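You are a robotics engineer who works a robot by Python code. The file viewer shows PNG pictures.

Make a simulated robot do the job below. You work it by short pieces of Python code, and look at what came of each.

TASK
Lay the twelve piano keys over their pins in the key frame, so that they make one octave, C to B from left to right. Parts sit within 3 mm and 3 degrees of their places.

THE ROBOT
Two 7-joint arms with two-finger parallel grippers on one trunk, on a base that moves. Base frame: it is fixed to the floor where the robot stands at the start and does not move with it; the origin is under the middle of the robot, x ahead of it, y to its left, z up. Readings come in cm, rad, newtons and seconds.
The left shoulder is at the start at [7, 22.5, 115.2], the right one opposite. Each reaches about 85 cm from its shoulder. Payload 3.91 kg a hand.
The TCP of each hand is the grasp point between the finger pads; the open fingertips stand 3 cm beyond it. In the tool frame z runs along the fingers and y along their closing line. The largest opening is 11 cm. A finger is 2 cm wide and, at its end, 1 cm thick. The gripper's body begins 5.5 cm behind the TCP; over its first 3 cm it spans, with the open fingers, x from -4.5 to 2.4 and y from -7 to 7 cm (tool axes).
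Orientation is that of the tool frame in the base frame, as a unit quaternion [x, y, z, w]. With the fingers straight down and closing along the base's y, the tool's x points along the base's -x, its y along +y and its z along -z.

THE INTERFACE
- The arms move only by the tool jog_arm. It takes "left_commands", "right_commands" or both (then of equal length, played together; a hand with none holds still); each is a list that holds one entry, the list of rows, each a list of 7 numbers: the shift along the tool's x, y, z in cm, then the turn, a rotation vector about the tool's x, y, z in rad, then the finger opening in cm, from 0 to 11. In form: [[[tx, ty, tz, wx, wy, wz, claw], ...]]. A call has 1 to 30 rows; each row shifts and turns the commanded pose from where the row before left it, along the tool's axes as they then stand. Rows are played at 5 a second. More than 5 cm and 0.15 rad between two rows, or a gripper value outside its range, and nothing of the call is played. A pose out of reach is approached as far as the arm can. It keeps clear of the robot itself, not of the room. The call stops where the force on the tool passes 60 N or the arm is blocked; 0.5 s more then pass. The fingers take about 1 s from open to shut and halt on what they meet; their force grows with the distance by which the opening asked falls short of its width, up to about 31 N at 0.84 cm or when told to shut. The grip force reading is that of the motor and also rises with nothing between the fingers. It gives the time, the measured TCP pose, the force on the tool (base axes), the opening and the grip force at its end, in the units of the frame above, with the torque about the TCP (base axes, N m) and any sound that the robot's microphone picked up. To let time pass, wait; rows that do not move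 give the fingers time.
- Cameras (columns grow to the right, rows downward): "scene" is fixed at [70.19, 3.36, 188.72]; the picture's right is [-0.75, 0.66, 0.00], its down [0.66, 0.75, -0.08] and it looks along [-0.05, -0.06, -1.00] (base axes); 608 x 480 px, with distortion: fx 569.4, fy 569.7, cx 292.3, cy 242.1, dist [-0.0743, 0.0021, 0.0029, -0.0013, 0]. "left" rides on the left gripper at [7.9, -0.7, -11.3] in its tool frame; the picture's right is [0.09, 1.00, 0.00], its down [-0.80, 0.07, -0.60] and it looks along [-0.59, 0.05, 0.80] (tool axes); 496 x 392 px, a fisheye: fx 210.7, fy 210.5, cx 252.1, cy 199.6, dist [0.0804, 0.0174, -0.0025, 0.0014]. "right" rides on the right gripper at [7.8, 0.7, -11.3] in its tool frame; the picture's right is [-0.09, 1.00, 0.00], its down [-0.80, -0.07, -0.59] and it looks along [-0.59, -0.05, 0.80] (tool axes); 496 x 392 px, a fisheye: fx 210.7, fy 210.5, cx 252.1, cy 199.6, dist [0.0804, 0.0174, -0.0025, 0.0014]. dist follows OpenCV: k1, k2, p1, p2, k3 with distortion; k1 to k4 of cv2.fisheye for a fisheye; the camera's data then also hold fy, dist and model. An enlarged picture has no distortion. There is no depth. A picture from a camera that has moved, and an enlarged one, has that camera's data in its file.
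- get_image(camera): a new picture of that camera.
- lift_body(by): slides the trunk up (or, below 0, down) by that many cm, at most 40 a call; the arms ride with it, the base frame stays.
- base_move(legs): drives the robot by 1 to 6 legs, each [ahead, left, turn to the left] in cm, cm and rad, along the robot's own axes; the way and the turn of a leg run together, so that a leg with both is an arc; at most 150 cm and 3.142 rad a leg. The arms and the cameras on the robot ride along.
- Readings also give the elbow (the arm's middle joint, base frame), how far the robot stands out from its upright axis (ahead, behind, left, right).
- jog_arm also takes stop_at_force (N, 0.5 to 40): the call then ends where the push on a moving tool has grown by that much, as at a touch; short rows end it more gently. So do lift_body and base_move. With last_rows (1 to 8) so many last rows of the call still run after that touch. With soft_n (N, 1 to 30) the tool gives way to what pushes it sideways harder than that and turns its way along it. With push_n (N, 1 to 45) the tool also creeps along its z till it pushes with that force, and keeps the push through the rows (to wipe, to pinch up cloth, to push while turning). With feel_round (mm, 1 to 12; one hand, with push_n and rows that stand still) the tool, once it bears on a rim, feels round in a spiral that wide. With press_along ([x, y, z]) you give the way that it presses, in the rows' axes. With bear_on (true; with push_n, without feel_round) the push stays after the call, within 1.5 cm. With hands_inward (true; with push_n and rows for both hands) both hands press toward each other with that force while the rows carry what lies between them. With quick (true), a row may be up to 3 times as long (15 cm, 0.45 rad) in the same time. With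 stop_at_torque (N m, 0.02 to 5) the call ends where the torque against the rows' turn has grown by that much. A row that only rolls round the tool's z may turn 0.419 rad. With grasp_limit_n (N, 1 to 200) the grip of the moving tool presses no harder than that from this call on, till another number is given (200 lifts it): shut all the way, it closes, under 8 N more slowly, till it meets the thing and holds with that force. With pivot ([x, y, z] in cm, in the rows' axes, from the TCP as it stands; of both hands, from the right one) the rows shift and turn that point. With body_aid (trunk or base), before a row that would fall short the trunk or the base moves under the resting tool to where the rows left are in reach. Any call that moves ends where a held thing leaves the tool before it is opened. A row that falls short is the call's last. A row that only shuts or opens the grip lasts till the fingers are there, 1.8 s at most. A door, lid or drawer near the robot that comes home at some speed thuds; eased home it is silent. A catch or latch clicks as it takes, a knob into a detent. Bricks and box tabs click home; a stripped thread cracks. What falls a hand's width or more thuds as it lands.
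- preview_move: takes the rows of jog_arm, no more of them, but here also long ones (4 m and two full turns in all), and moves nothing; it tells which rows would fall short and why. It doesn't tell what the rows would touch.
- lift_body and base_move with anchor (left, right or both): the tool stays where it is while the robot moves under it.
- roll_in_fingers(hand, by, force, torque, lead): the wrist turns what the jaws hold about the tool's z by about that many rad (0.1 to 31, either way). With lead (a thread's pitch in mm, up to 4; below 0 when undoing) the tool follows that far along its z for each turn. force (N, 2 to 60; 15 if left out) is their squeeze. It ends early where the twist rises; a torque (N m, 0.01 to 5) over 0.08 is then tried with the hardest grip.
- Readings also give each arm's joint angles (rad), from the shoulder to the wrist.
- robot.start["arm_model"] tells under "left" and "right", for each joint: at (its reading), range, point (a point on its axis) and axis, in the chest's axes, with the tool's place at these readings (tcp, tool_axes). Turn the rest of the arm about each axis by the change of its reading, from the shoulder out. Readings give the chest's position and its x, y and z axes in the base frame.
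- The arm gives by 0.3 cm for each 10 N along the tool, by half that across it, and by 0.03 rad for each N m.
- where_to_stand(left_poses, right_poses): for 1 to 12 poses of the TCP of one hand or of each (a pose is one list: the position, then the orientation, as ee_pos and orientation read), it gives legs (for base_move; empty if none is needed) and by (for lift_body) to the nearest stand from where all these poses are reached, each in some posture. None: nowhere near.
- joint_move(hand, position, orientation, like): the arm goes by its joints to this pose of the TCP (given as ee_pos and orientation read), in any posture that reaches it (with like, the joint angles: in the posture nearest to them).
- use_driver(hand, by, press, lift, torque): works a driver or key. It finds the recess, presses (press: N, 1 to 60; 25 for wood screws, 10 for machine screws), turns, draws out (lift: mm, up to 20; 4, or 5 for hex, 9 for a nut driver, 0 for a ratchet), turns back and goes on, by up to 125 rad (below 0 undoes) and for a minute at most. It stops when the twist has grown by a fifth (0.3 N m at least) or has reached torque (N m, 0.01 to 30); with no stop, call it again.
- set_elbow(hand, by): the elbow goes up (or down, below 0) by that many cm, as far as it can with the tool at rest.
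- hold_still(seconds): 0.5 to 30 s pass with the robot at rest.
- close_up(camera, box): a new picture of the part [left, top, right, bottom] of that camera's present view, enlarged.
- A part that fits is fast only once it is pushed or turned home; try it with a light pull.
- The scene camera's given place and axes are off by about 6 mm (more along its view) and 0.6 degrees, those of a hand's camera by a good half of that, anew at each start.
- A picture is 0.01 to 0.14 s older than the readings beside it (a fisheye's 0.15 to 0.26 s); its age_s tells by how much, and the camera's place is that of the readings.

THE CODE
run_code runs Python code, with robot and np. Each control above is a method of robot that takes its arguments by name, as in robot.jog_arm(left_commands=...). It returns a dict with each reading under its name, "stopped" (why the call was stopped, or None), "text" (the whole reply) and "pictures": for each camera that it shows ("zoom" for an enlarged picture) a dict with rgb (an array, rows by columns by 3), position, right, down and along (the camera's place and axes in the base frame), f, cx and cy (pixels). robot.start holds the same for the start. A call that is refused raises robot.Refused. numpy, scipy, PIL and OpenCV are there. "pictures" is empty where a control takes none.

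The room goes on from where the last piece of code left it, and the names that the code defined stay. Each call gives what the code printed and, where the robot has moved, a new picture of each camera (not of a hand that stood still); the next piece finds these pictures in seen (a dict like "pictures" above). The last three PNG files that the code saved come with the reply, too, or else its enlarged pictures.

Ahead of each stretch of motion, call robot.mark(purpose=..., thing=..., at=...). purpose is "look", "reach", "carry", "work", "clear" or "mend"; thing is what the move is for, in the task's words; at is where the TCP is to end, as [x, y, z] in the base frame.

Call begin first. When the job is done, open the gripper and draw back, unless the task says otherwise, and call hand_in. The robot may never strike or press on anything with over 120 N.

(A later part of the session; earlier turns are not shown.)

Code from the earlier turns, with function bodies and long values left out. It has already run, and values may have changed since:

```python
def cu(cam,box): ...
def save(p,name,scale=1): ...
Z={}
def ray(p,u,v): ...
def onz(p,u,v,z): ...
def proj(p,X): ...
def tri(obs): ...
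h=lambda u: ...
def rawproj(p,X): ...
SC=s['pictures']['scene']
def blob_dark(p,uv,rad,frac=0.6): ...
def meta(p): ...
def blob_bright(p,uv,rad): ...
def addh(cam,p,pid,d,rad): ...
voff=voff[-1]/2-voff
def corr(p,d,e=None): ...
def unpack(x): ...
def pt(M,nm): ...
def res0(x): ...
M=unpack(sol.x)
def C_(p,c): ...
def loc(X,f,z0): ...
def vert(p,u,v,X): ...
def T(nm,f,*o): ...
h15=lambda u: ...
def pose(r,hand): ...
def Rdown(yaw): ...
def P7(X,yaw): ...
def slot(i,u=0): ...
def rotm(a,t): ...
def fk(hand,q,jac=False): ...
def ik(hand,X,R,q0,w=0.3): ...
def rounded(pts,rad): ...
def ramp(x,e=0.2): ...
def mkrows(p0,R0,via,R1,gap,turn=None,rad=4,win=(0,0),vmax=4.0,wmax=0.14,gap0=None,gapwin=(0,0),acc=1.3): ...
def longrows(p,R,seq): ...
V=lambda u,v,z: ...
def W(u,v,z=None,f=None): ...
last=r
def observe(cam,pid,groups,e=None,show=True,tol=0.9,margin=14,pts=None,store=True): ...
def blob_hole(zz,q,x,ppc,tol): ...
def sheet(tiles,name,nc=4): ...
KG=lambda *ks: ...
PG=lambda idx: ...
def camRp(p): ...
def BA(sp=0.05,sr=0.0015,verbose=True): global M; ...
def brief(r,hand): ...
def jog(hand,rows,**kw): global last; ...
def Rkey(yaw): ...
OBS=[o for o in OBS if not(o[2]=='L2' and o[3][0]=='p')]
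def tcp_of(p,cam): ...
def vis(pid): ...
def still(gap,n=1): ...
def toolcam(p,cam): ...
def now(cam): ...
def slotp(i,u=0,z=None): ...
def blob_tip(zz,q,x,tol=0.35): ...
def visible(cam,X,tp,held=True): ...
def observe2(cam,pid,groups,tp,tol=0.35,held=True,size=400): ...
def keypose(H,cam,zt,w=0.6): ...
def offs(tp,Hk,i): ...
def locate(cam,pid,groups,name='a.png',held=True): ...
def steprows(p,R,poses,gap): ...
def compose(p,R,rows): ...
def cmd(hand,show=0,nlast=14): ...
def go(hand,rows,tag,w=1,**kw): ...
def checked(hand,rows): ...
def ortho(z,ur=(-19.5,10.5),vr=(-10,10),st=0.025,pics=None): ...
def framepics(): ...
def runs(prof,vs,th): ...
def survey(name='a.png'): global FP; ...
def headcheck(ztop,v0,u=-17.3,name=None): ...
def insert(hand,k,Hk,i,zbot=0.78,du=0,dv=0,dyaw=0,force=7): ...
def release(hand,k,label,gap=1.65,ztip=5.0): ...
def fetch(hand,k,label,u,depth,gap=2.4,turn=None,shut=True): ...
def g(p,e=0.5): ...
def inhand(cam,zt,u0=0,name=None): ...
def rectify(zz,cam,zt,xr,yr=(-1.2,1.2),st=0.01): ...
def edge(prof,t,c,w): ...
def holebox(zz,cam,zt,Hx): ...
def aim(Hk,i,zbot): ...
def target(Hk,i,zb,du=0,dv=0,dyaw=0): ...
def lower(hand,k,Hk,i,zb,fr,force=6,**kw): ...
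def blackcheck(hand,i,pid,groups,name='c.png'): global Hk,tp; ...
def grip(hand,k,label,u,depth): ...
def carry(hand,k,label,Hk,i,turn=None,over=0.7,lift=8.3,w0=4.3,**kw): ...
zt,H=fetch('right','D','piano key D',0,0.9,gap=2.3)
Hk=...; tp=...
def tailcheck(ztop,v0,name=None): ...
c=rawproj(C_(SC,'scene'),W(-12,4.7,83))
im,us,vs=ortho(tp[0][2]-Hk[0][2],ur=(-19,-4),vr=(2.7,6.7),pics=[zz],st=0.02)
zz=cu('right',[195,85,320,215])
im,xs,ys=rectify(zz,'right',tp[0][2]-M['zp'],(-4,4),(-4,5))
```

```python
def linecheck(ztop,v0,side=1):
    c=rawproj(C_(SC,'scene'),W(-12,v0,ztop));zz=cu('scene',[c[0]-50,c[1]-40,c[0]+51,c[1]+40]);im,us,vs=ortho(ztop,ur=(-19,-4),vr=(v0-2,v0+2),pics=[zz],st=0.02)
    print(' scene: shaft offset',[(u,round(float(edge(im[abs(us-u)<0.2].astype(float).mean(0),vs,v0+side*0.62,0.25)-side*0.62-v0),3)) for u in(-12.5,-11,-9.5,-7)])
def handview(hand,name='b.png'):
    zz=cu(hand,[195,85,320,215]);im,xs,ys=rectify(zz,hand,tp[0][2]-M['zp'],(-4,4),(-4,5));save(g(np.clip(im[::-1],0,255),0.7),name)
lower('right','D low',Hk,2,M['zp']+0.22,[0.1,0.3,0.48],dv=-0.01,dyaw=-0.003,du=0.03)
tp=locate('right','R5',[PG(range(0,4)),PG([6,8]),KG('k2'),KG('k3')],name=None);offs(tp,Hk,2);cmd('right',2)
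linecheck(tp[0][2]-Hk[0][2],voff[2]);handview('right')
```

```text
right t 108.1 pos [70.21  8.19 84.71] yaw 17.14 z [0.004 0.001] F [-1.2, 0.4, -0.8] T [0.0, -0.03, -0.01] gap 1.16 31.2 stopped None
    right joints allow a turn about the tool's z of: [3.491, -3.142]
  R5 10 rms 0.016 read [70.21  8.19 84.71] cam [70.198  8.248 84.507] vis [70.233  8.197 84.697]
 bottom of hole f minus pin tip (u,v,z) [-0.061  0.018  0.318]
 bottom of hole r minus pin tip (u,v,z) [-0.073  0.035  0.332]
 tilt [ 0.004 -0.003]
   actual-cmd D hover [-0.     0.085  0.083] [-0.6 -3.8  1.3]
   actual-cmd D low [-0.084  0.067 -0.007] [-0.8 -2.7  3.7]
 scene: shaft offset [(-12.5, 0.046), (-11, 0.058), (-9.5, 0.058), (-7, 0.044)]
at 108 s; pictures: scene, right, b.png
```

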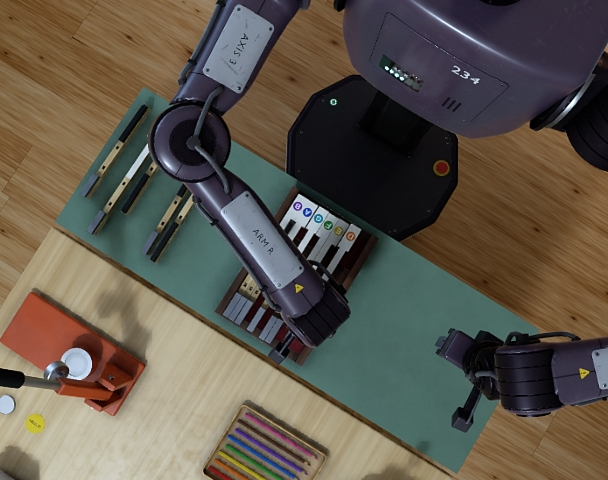

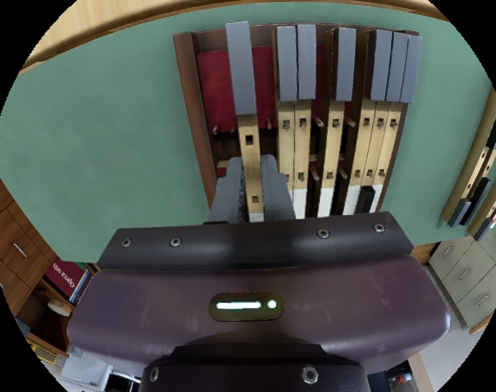

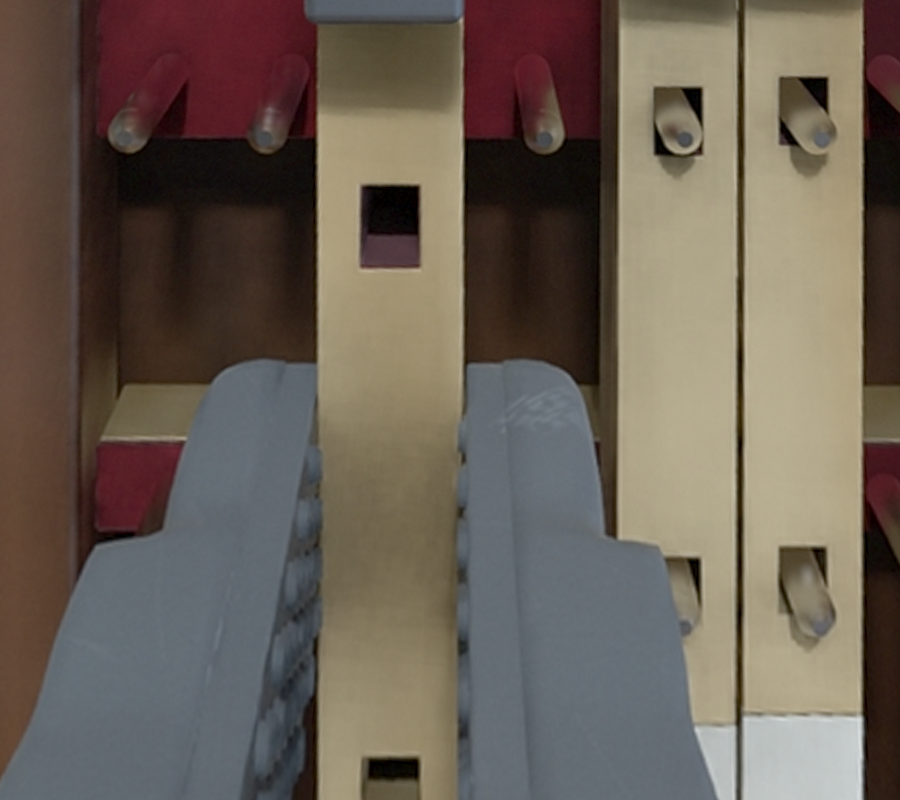

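```python
FR_IN=[0.15,0.4,0.65,0.95,1.35,1.8,2.25,2.55,2.7]
r=lower('right','D in',Hk,2,M['zk']+0.88,FR_IN,dv=-0.02,dyaw=-0.003,du=0.04);offs(now('right'),Hk,2)
inhand('right',zt,name='b.png');linecheck(M['zk']+2.8,voff[2])
```

```text
right t 110.2 pos [70.29  8.14 81.85] yaw 16.80 z [0.006 0.001] F [0.0, -0.2, -1.4] T [0.02, -0.03, 0.02] gap 1.16 30.9 stopped None
    right joints allow a turn about the tool's z of: [3.491, -3.142]
 bottom of hole f minus pin tip (u,v,z) [-0.05   0.007 -2.498]
 bottom of hole r minus pin tip (u,v,z) [-0.061 -0.015 -2.48 ]
 tilt [ 0.004 -0.   ]
 hole in tool [ 2.546 -0.003  2.072] area 1.08 scene: shaft offset [(-12.5, 0.079), (-11, 0.072), (-9.5, 0.068), (-7, -0.201)]
at 110 s; pictures: scene, right, b.png
```

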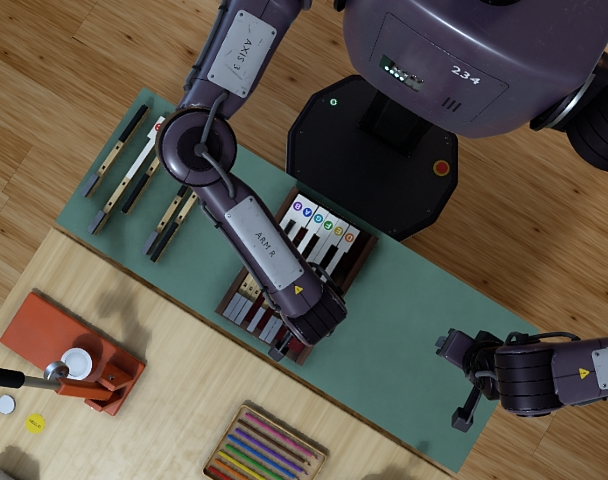

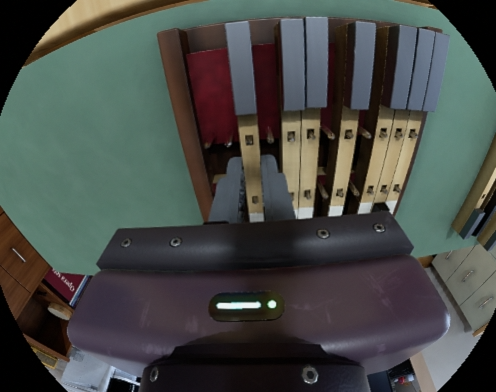

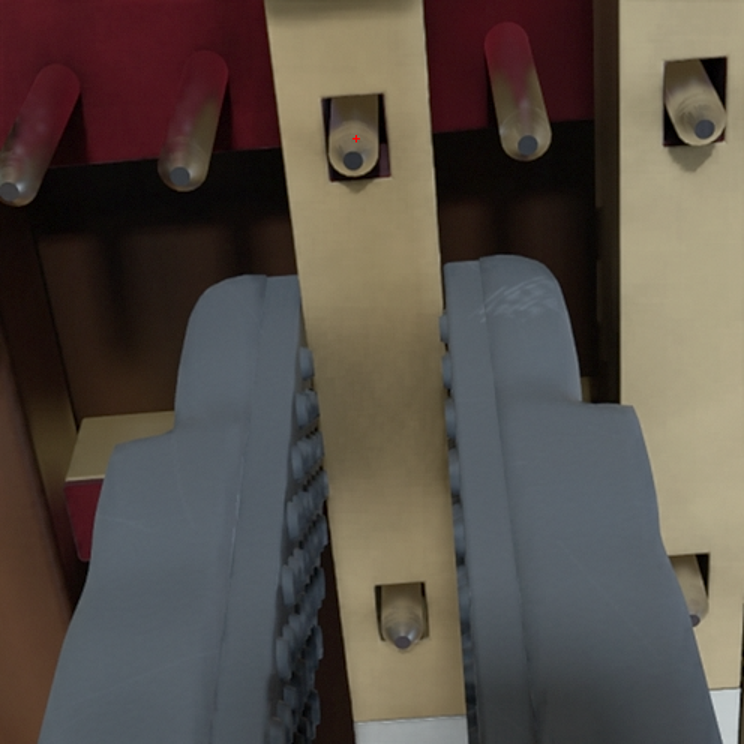

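```python
release('right','D','piano key D',gap=1.6)
zt,H=fetch('right','C','piano key C',0,0.85,gap=2.0)
survey('c.png')
if 1.0<last['right_finger_gap']<1.3 and all(x is not None for x in H):
    H0=holebox(Z['inhand'],'right',zt,H);Hk=keypose(H0,'right',zt);carry('right','C','piano key C',Hk,0,lift=8.6,du=0.03,dyaw=-0.005)
    inhand('right',zt);Hk=keypose(holebox(Z['inhand'],'right',zt,H0),'right',zt)
    tp=locate('right','R6',[PG(range(1,4)),PG([4,5,6]),PG([7,8,9]),KG('k2'),KG('k3')]);offs(tp,Hk,0);offs(cmd('right',5),Hk,0)
    linecheck(tp[0][2]-Hk[0][2],voff[0]);handview('right')
```

```text
right t 112.0 pos [70.37  8.07 85.06] yaw 16.80 z [ 0.004 -0.001] F [0.1, 1.1, 0.1] T [0.0, 0.0, -0.01] gap 1.54 0.1 stopped None
    right joints allow a turn about the tool's z of: [3.491, -3.142]
right t 117.5 pos [ 84.03 -33.82  79.02] yaw 15.87 z [0. 0.] F [-0.1, -0.3, 0.3] T [0.02, -0.06, -0.03] gap 1.17 30.1 stopped None
    right joints allow a turn about the tool's z of: [4.363, -1.92]
  rows 21 aim [ 84.032 -33.74   79.086]
 hole in tool [-2.428  0.     2.037] area 0.95 hole in tool [ 2.464 -0.001  2.037] area 1.00 spacing 4.892
u -17.3 [(5.91, 3.7, 'c4.80'), (3.43, 1.21, 'c2.32'), (1.18, -1.04, 'c0.07'), (-1.14, -3.35, 'c-2.25'), (-3.64, -8.07, 'c-5.86')]
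u -12.2 [(5.39, 4.16, 'c4.78'), (2.47, 1.23, 'c1.85'), (1.19, -0.05, 'c0.57'), (-1.48, -2.71, 'c-2.09'), (-4.29, -5.49, 'c-4.89'), (-6.86, -8.1, 'c-7.48')]
u -4.5 [(5.34, 4.11, 'c4.72'), (2.46, 1.22, 'c1.84'), (1.18, -0.06, 'c0.56'), (-1.52, -2.74, 'c-2.13'), (-4.3, -5.45, 'c-4.88'), (-6.89, -8.11, 'c-7.50')]
weights [(5.21, 4.07, 'c4.64'), (2.39, 1.25, 'c1.82'), (1.12, -0.03, 'c0.55'), (-1.61, -2.77, 'c-2.19'), (-4.35, -5.5, 'c-4.92'), (-5.71, -6.84, 'c-6.28'), (-6.97, -8.11, 'c-7.54')]
  hole x -2.788..-2.079 (len 0.709) y c 0.016 w 0.458 | shaft c -0.025 w 1.187
  hole x 2.098..2.812 (len 0.714) y c -0.002 w 0.511 | shaft c -0.000 w 1.241
  spacing 4.889
right t 122.7 pos [69.66 10.85 85.06] yaw 16.80 z [0.002 0.002] F [1.0, -0.2, 0.0] T [-0.02, -0.01, -0.01] gap 1.17 30.7 stopped None
    right joints allow a turn about the tool's z of: [3.491, -3.142]
  rows 21 aim [69.609 10.922 85.02 ]
 hole in tool [-2.411 -0.001  2.037] area 0.93 hole in tool [ 2.466 -0.001  2.037] area 1.00 spacing 4.876
  hole x -2.780..-2.077 (len 0.703) y c -0.004 w 0.499 | shaft c -0.027 w 1.189
  hole x 2.098..2.815 (len 0.717) y c -0.002 w 0.512 | shaft c -0.001 w 1.242
  spacing 4.885
  R6 15 rms 0.023 read [69.66 10.85 85.06] cam [69.718 10.921 84.925] vis [69.62  11.041 84.985]
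 bottom of hole f minus pin tip (u,v,z) [0.087 0.147 0.656]
 bottom of hole r minus pin tip (u,v,z) [0.08  0.123 0.672]
 tilt [0.003 0.002]
   actual-cmd D low [-0.069  0.079 -0.007] [-1.  -2.2  3.7]
   actual-cmd D in [-0.097  0.032  0.013] [-1.5 -3.2 -1.4]
   actual-cmd D up [ 0.032 -0.108  0.078] [-3.3 -2.7 -1.6]
   actual-cmd C grip [-0.004 -0.051 -0.052] [-0.3  0.7 -1.2]
   actual-cmd C hover [ 0.064 -0.057 -0.027] [ 1.3 -3.2  3.3]
 bottom of hole f minus pin tip (u,v,z) [0.031 0.04  0.698]
 bottom of hole r minus pin tip (u,v,z) [0.024 0.001 0.698]
 tilt [0. 0.]
 scene: shaft offset [(-12.5, 0.099), (-11, 0.091), (-9.5, 0.083), (-7, 0.006)]
at 123 s; pictures: scene, right, c.png, a.png, b.png
```

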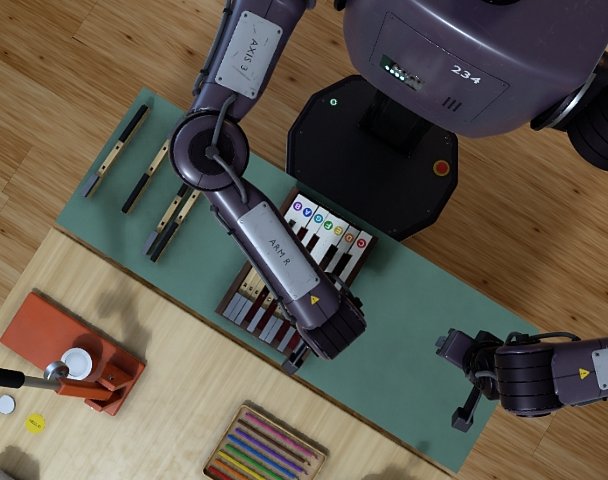

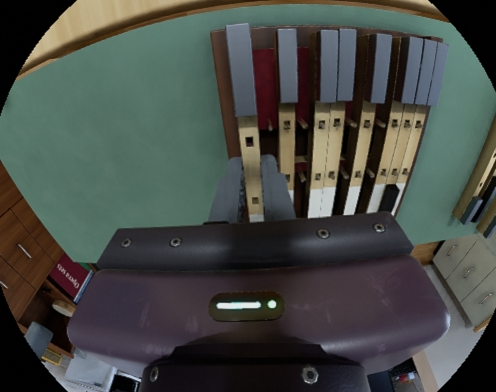

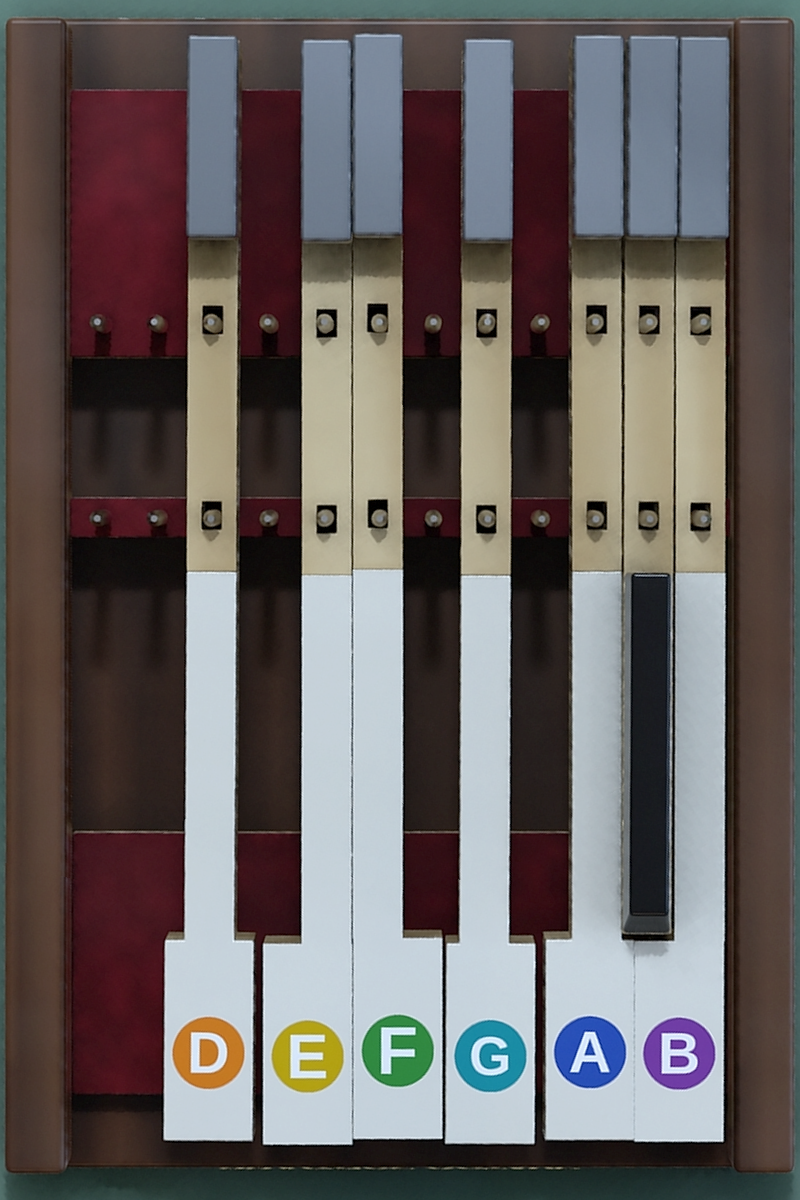

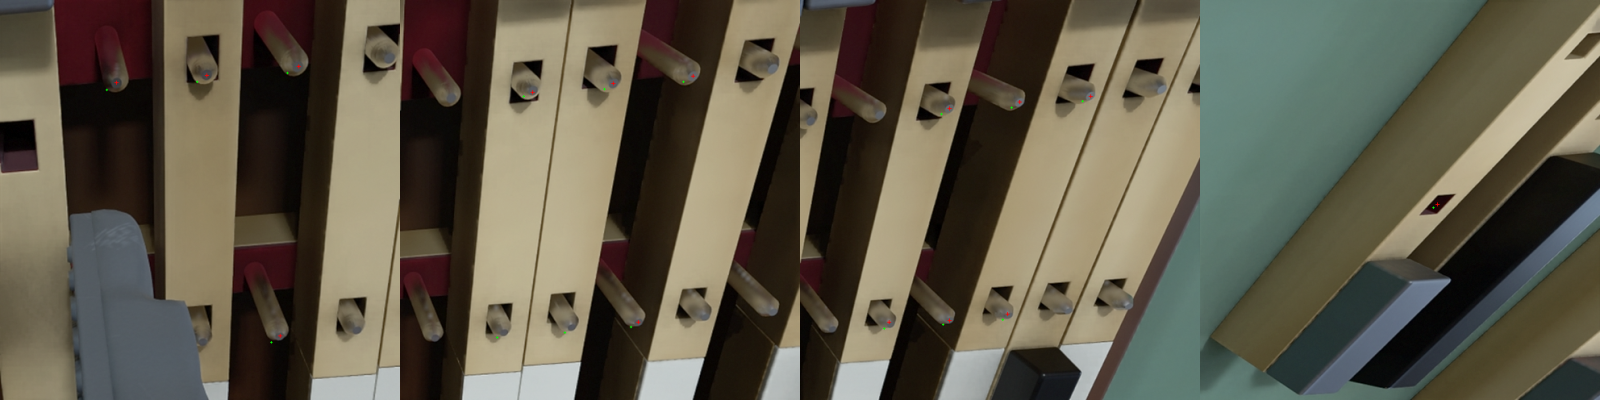

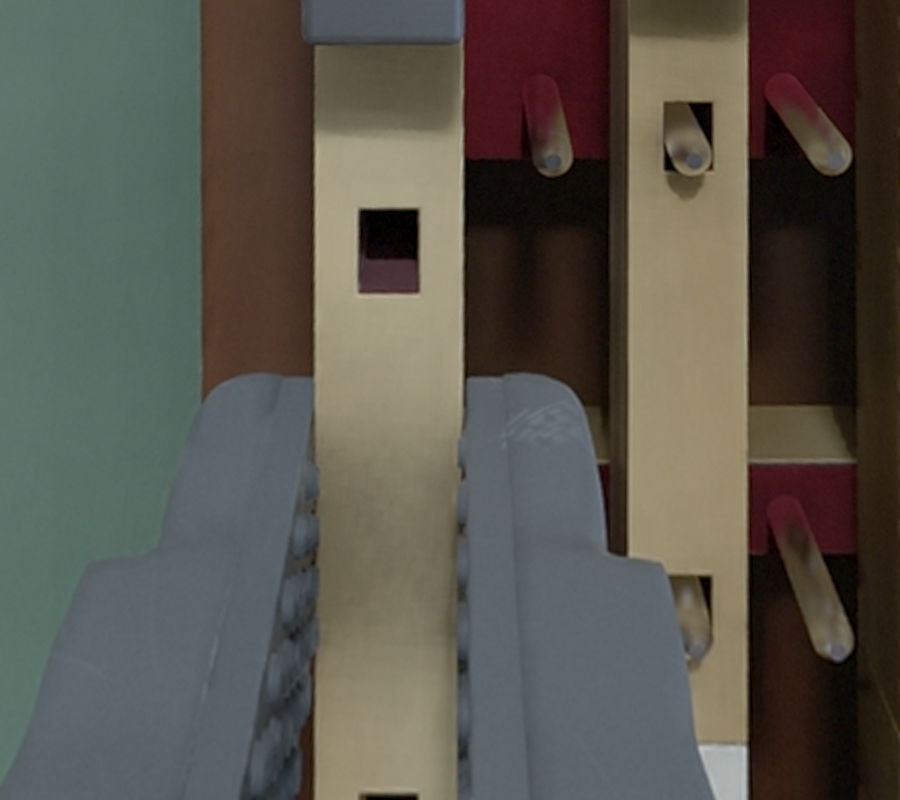

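```python
FR_W=[0.1,0.3,0.55,0.8,1.1,1.5,1.95,2.4,2.8,3.05,3.2]
r=lower('right','C in',Hk,0,M['zk']+0.86,FR_W,dv=0.0,dyaw=-0.006,du=0.02);offs(now('right'),Hk,0)
inhand('right',zt,name='b.png');linecheck(M['zk']+2.8,voff[0])
```

```text
right t 125.2 pos [69.6  10.99 81.9 ] yaw 16.80 z [0.002 0.002] F [0.8, -1.8, -0.8] T [-0.05, 0.02, 0.06] gap 1.17 31.2 stopped None
    right joints allow a turn about the tool's z of: [3.491, -3.142]
 bottom of hole f minus pin tip (u,v,z) [ 0.01   0.105 -2.437]
 bottom of hole r minus pin tip (u,v,z) [ 0.003  0.085 -2.429]
 tilt [0.002 0.   ]
 hole in tool [ 2.448 -0.003  2.037] area 1.05 scene: shaft offset [(-12.5, 0.099), (-11, 0.092), (-9.5, 0.085), (-7, -0.06)]
at 125 s; pictures: scene, right, b.png
```

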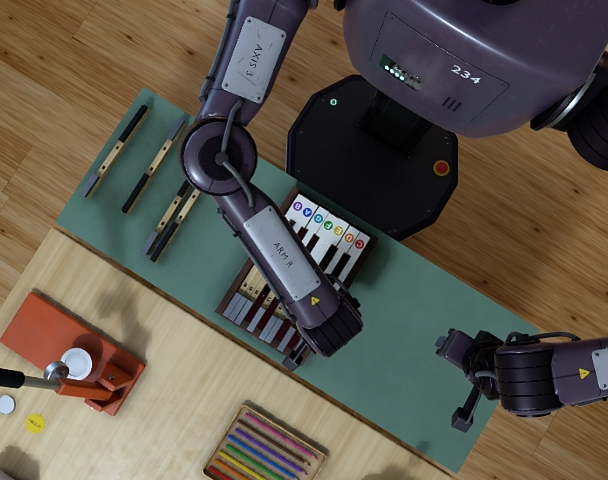

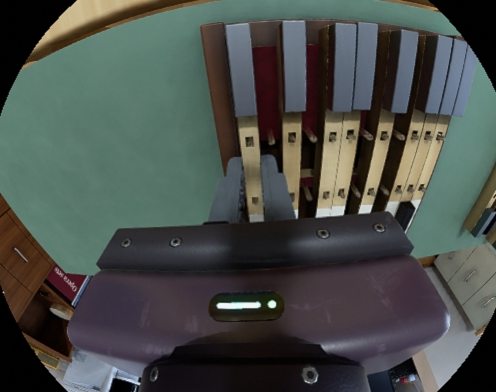

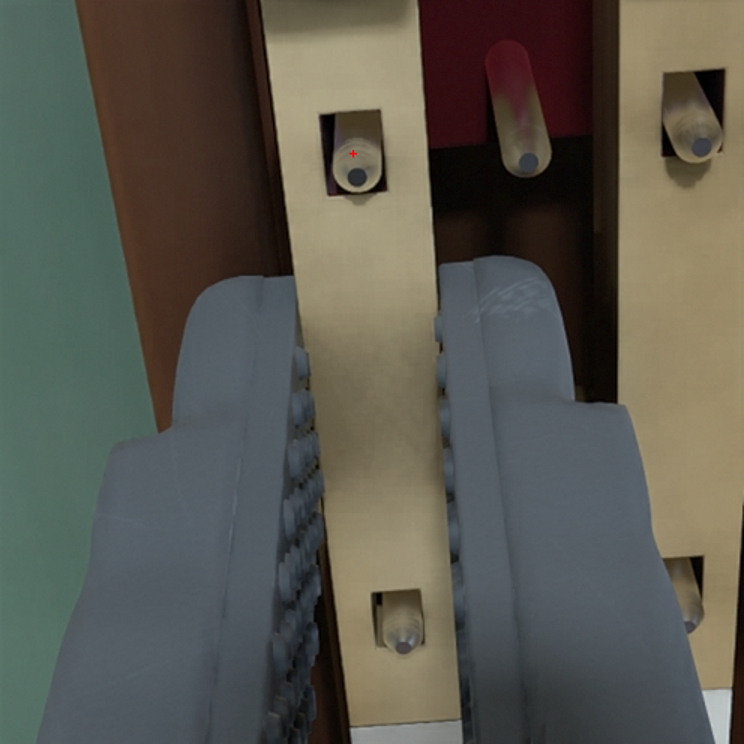

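```python
def fetch(hand,k,label,u,depth,gap=2.4,turn=None):
    kk=M['key'][k];p,R=cmd(hand);tg=W(u,0,M['zk']+M['tz']-depth,kk);zc=M['zk']+M['tz']+6.5
    pre=tg+[0,0,0.6]
    for wm,ac in((0.145,0.9),(0.149,0.9),(0.149,1.1),(0.149,1.4)):
        rows=mkrows(p,R,[[tg[0],tg[1],zc],pre],Rkey(kk[2]),gap,turn=turn,rad=[(6,3.2)],vmax=3.5,acc=ac,win=(0,3.0),wmax=wm)
        rows+=steprows(pre,Rkey(kk[2]),[(tg+[0,0,0.25],Rkey(kk[2])),(tg,Rkey(kk[2]))],gap)+still(0)
        if len(rows)<=30: break
    checked(hand,rows);robot.mark(purpose='reach',thing=label,at=tg.tolist())
    go(hand,rows,k+' grip');print('  rows',len(rows),'aim',tg)
    p,R=now(hand);zt=p[2]-M['zk'];return zt,inhand(hand,zt,-u,name='b.png')
def gaps(idx):
    im,us,vs=ortho(M['zk']+2.8,pics=FP,st=0.02);im=im.astype(float);im2,us2,_=ortho(M['zk']+4.0,ur=(7.5,8.5),pics=FP,st=0.02)
    pf=im[abs(us+12.2)<0.3].min(-1).mean(0);pw=im2[...,2].astype(float).mean(0);out={}
    def cen(pr,th,j): return min([(a+b)/2-voff[j] for a,b in runs(pr,vs,th*pr.max())],key=abs)
    for i in idx:
        f=[cen(pf,0.6,j) for j in(i-1,i+1)];w=[cen(pw,0.7,j) for j in(i-1,i+1)]
        fe=[edge(im[:,abs(vs-voff[j])<0.3].mean(1),us,-18,0.4) for j in(i-1,i+1)]
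        yaw=(np.mean(w)-np.mean(f))/20.2;dv=np.mean(f)+12.2*yaw;out[i]=(dv,yaw)
        print('slot',i,'front',np.round(f,2),'rear',np.round(w,2),'neighbour u',np.round(np.array(fe)+18,2),'dv %.3f dyaw %.4f'%(dv,yaw))
    return out
release('right','C','piano key C',gap=1.55)
zt,H=fetch('right','k3','black piano key (G sharp)',-4.9,-0.3,gap=2.0)
survey('c.png');GP=gaps([1,3,6,8,10])
H0=holebox(Z['inhand'],'right',zt,H);Hk=keypose(H0,'right',zt);print(Hk)
```

```text
right t 126.8 pos [69.49 10.93 85.02] yaw 16.80 z [0. 0.] F [-0.8, -0.3, 0.6] T [-0.01, 0.02, 0.01] gap 1.57 0.0 stopped None
    right joints allow a turn about the tool's z of: [3.491, -3.142]
right t 132.0 pos [ 74.09 -25.27  80.38] yaw 18.19 z [-0.002 -0.   ] F [0.3, -0.6, 1.6] T [-0.01, -0.08, -0.04] gap 0.98 31.4 stopped None
    right joints allow a turn about the tool's z of: [4.014, -2.269]
  rows 19 aim [ 73.976 -25.309  80.228]
 hole in tool [ 2.43  -0.002  3.333] area 0.92 hole in tool [ 7.319 -0.003  3.333] area 1.00 spacing 4.890
u -17.3 [(8.29, 6.06, 'c7.17'), (5.91, 3.7, 'c4.80'), (3.43, 1.21, 'c2.32'), (1.18, -1.04, 'c0.07'), (-1.14, -3.35, 'c-2.25'), (-3.63, -8.07, 'c-5.85')]
u -12.2 [(8.25, 7.0, 'c7.62'), (5.39, 4.16, 'c4.78'), (2.47, 1.23, 'c1.85'), (1.19, -0.05, 'c0.57'), (-1.48, -2.71, 'c-2.09'), (-4.29, -5.49, 'c-4.89'), (-6.87, -8.1, 'c-7.48')]
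u -4.5 [(8.21, 6.97, 'c7.59'), (5.34, 4.11, 'c4.72'), (2.46, 1.22, 'c1.84'), (1.18, -0.06, 'c0.56'), (-1.52, -2.74, 'c-2.13'), (-4.3, -5.45, 'c-4.88'), (-6.89, -8.11, 'c-7.50')]
weights [(8.1, 6.95, 'c7.53'), (5.21, 4.07, 'c4.64'), (2.39, 1.25, 'c1.82'), (1.12, -0.04, 'c0.54'), (-1.61, -2.78, 'c-2.19'), (-4.35, -5.5, 'c-4.92'), (-5.71, -6.85, 'c-6.28'), (-6.97, -8.12, 'c-7.54')]
slot 1 front [0.09 0.06] rear [-0.02 -0.08] neighbour u [-0.  0.] dv -0.001 dyaw -0.0061
slot 3 front [ 0.06 -0.05] rear [-0.08 -0.08] neighbour u [ 0.  -0.1] dv -0.046 dyaw -0.0042
slot 6 front [0.05 0.07] rear [ 0.02 -0.02] neighbour u [ 0.04 -0.08] dv 0.022 dyaw -0.0031
slot 8 front [ 0.07 -0.04] rear [-0.02 -0.07] neighbour u [-0.08  0.02] dv -0.024 dyaw -0.0032
slot 10 front [-0.04  0.05] rear [-0.07  0.  ] neighbour u [ 0.02 -0.03] dv -0.019 dyaw -0.0021
  hole x 2.059..2.763 (len 0.704) y c -0.002 w 0.502 | shaft c 0.026 w 1.282
  hole x 6.954..7.667 (len 0.713) y c -0.003 w 0.511 | shaft c 0.001 w 1.232
  spacing 4.899
[array([ 2.409, -0.002,  3.338]), array([ 7.311, -0.003,  3.338])]
at 132 s; pictures: scene, right, b.png, c.png
```

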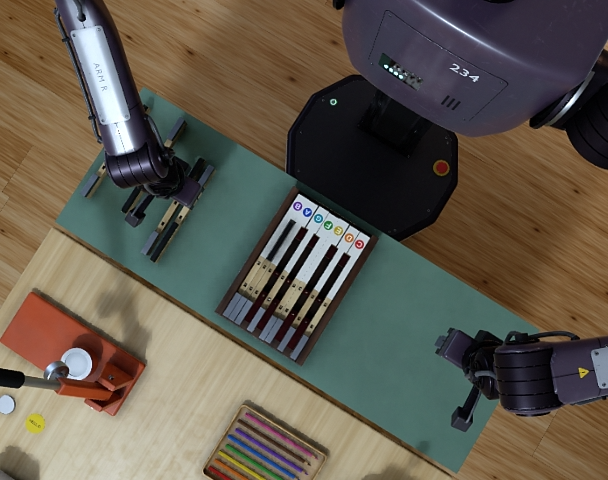

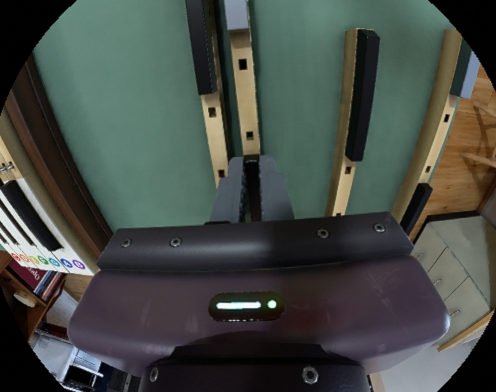

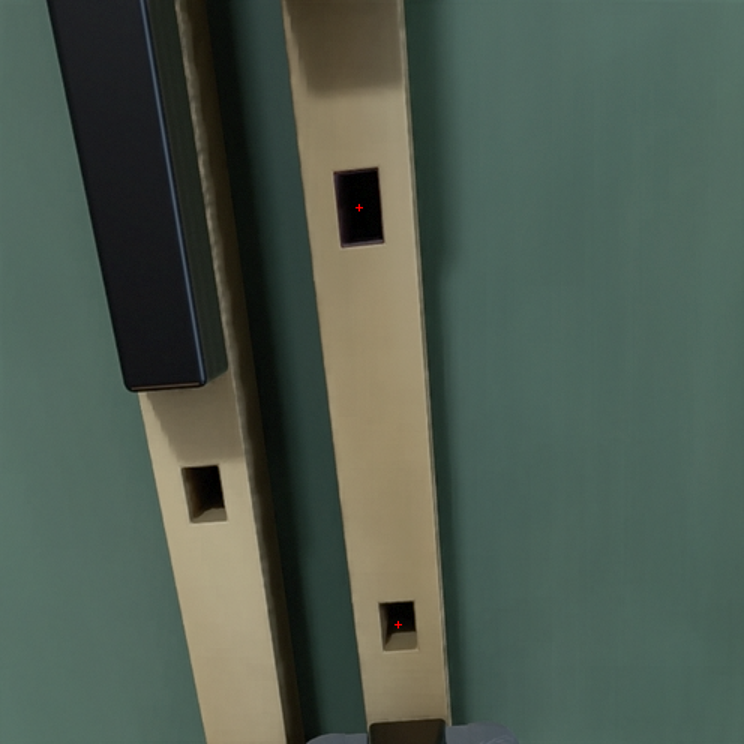

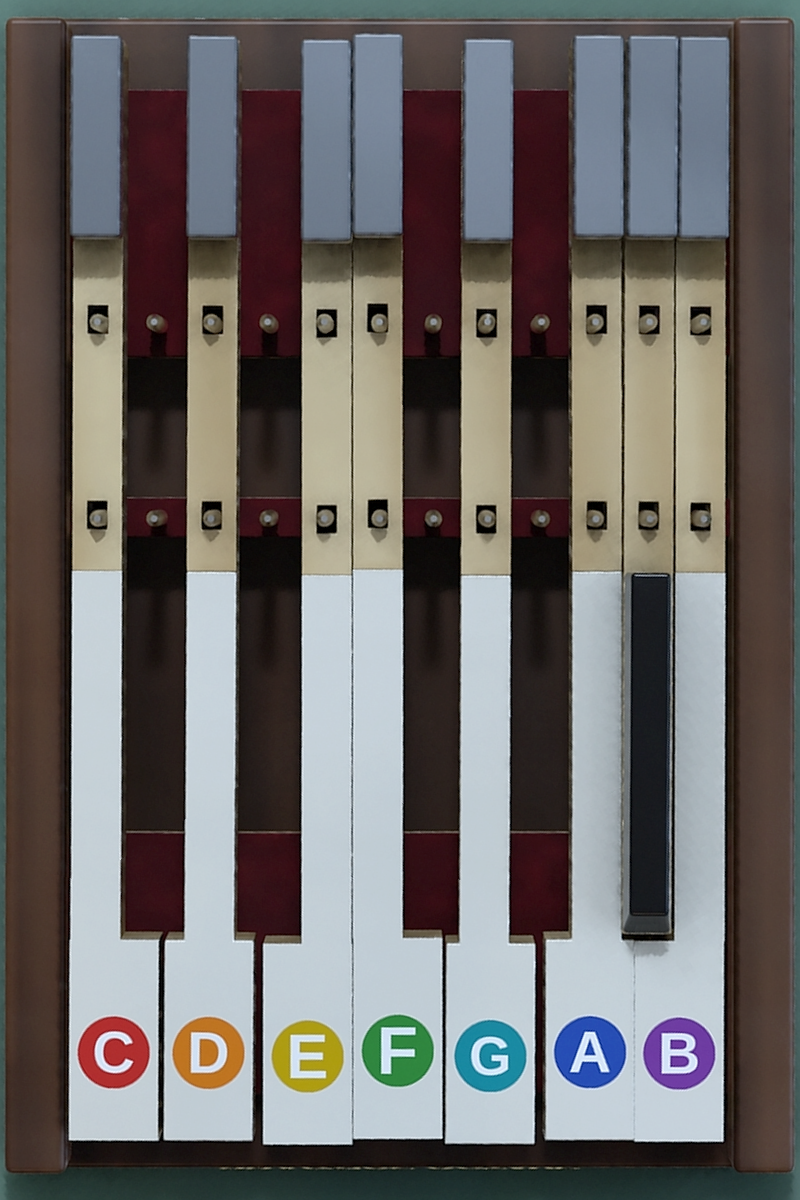

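```python
carry('right','k3','black piano key (G sharp)',Hk,8,over=1.15,lift=8.8,du=0.04,dv=GP[8][0],dyaw=GP[8][1])
blackcheck('right',8,'R7',[PG([3,4,5]),PG([6,7,9]),PG([10,11]),KG('k2')]);offs(cmd('right'),Hk,8)
```

```text
right t 135.2 pos [68.09 -0.98 86.84] yaw 17.02 z [0.001 0.004] F [1.3, 0.3, -0.9] T [-0.02, 0.07, -0.01] gap 0.98 31.1 stopped None
    right joints allow a turn about the tool's z of: [3.316, -3.142]
  rows 14 aim [68.216 -1.086 86.744]
 hole in tool [2.448 0.004 3.333] area 0.87 hole in tool [ 7.319 -0.001  3.333] area 0.99 spacing 4.871
  hole x 2.060..2.764 (len 0.704) y c 0.002 w 0.502 | shaft c 0.037 w 1.266
  hole x 6.954..7.668 (len 0.714) y c -0.001 w 0.511 | shaft c 0.029 w 1.277
  spacing 4.899
  R7 16 rms 0.010 read [68.09 -0.98 86.84] cam [68.163 -1.057 86.7  ] vis [68.232 -0.988 86.772]
 bottom of hole f minus pin tip (u,v,z) [0.101 0.102 1.192]
 bottom of hole r minus pin tip (u,v,z) [0.099 0.106 1.202]
 tilt [0.001 0.004]
   actual-cmd k3 grip [ 0.109 -0.032  0.066] [0.6 2.1 0. ]
   actual-cmd k3 hover [-0.051  0.091  0.028] [ 4.2 -2.1  3.7]
 bottom of hole f minus pin tip (u,v,z) [ 0.032 -0.016  1.157]
 bottom of hole r minus pin tip (u,v,z) [ 0.03  -0.03   1.157]
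 tilt [-0. -0.]
at 135 s; pictures: scene, right, a.png, c.png
```

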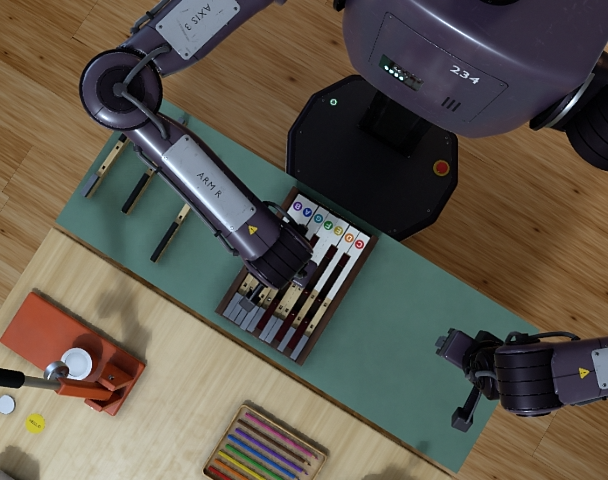

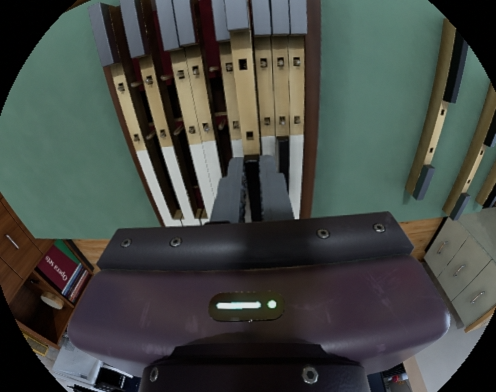

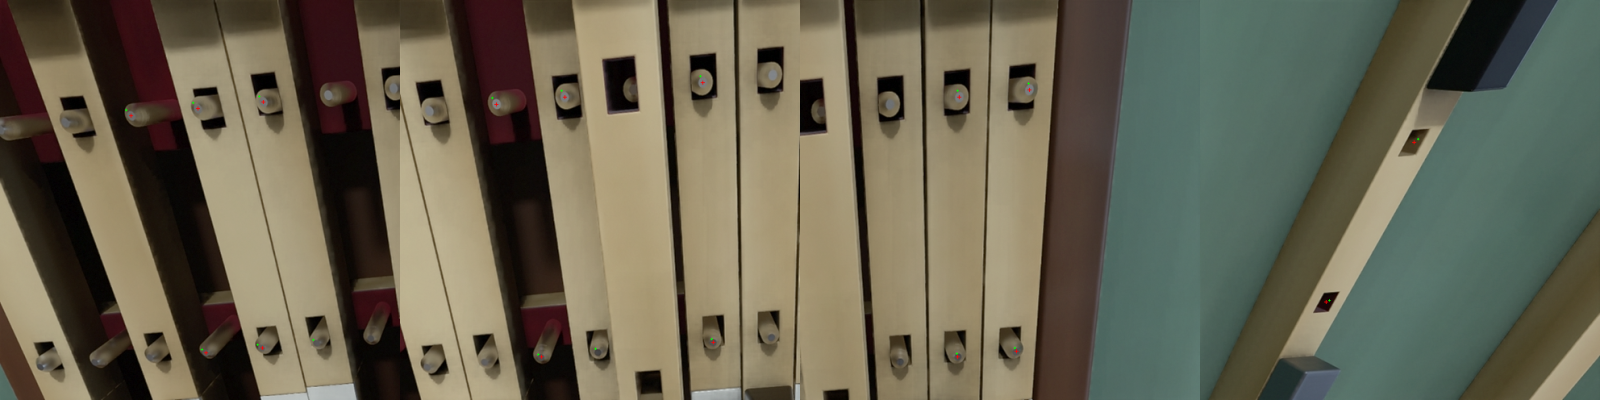

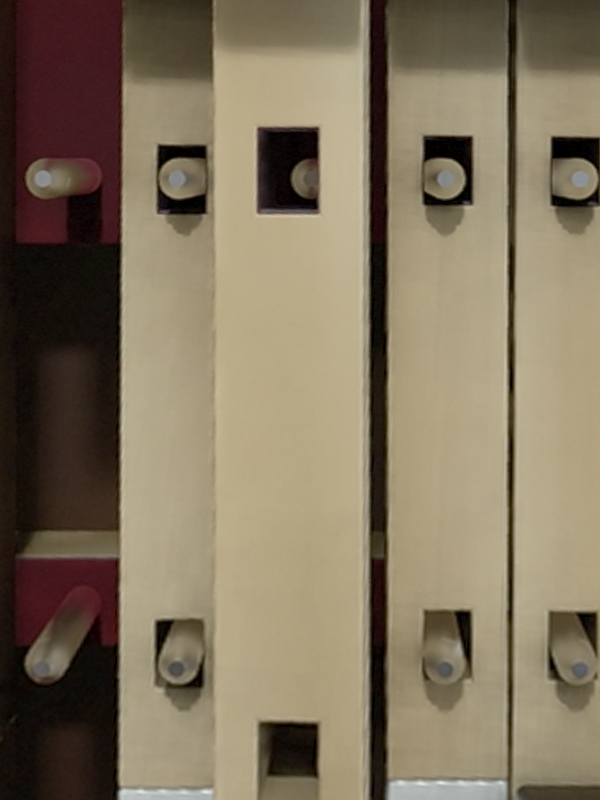

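```python
FR_B=[0.1,0.3,0.55,0.8,1.05,1.3,1.6,1.95,2.4,2.85,3.25,3.5,3.65]
r=lower('right','k3 in',Hk,8,M['zk']+0.86,FR_B,dv=-0.04,dyaw=-0.004,du=0.02,force=5);offs(now('right'),Hk,8)
inhand('right',zt,4.9,name='b.png');H1=holebox(Z['inhand'],'right',zt,H0)
```

```text
right t 138.7 pos [68.24 -0.94 83.46] yaw 16.91 z [0. 0.] F [-0.9, -2.6, 5.0] T [-0.09, 0.04, -0.08] gap 0.95 31.1 stopped stopped in row 13 (right hand): the force on the tool changed by as much as was asked; the commanded pose now lies on the row's line, as far along as the tool got
    right joints allow a turn about the tool's z of: [3.316, -3.142]
    stopped in row 13 (right hand): the force on the tool changed by as much as was asked; the commanded pose now lies on the row's line, as far along as the tool got
 bottom of hole f minus pin tip (u,v,z) [ 0.138  0.136 -2.182]
 bottom of hole r minus pin tip (u,v,z) [ 0.136  0.129 -2.181]
 tilt [ 0. -0.]
 hole in tool [2.34  0.026 3.333] area 1.09 hole in tool [7.216 0.009 3.333] area 1.01 spacing 4.876
  hole x 2.064..2.740 (len 0.677) y c 0.013 w 0.509 | shaft c -0.032 w 1.310
  hole x 6.847..7.566 (len 0.719) y c 0.010 w 0.520 | shaft c 0.011 w 1.253
  spacing 4.804
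at 139 s; pictures: scene, right, b.png
```

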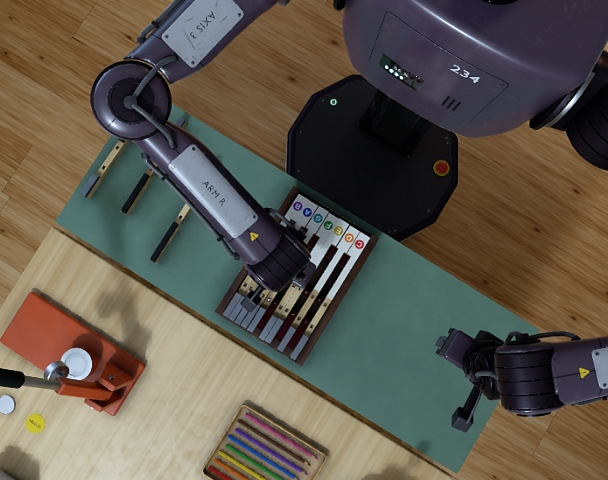

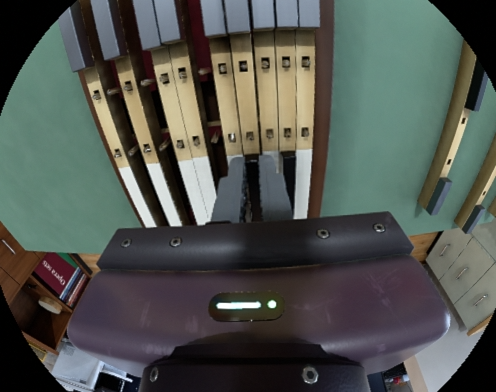

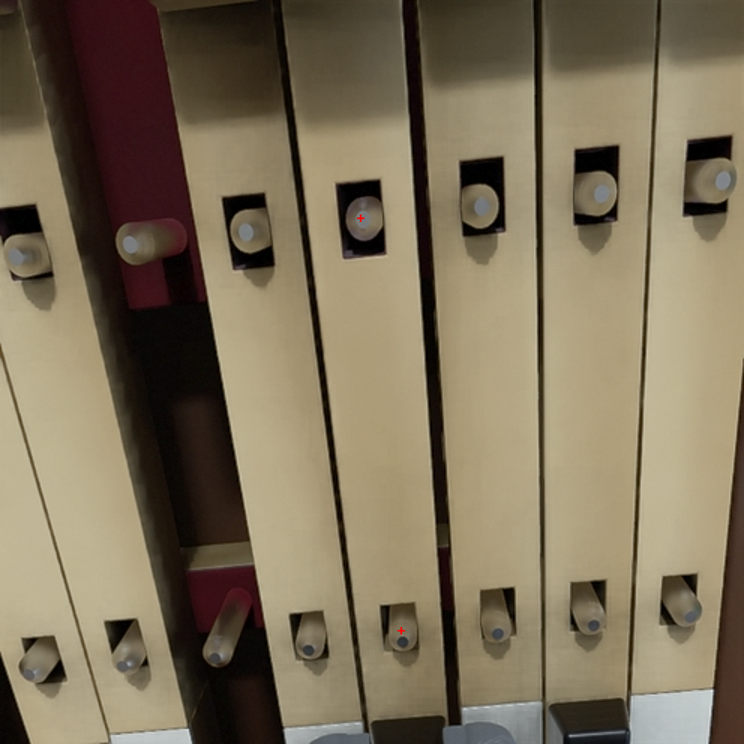

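```python
save(g(cu('right',[180,110,320,235]),0.6),'a.png',2)
save(g(cu('right',[180,0,320,110]),0.7),'b.png',2)
c=rawproj(C_(SC,'scene'),W(-12,-3.5,80));save(g(cu('scene',[c[0]-50,c[1]-40,c[0]+51,c[1]+40]),0.7),'c.png',1.5)
print(last['text'])
```

```text
t: 138.7
left_ee_pos: [56.25, 30.2, 95.85]
left_orientation: [0.99, 0.144, -0.001, 0.0]
left_wrist_force: [-0.3, -0.1, 0.6]
left_torque: [-0.02, 0.05, 0.0]
left_finger_gap: 5.91
left_finger_force: 0.1
left_joint angles: [2.002, 1.131, -2.159, 2.079, -1.318, 0.061, -0.67]
left_elbow: [31.52, 43.69, 129.62]
right_ee_pos: [68.24, -0.94, 83.46]
right_orientation: [0.989, 0.147, 0.0, 0.0]
right_wrist_force: [-0.9, -2.6, 5.0]
right_torque: [-0.09, 0.04, -0.08]
right_finger_gap: 0.95
right_finger_force: 31.1
right_joint angles: [1.496, 0.302, -1.97, 1.646, -1.154, -0.108, -0.236]
right_elbow: [69.47, -27.33, 122.01]
right joints allow a turn about the tool's z of: [3.316, -3.142]
trunk travel left (down, up): [-74.2, 19.8]
robot x, y, heading: [26.2, -9.37, 0.291]
stands out: [52.8, 26.5, 56.7, 36.7]
chest position: [26.66, -9.11, 124.69]
chest axes: [[0.9568, 0.2906, -0.0034], [-0.2907, 0.9568, -0.0009], [0.003, 0.0019, 1.0]]
stopped in row 13 (right hand): the force on the tool changed by as much as was asked; the commanded pose now lies on the row's line, as far along as the tool got
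at 139 s; pictures: a.png, b.png, c.png
```

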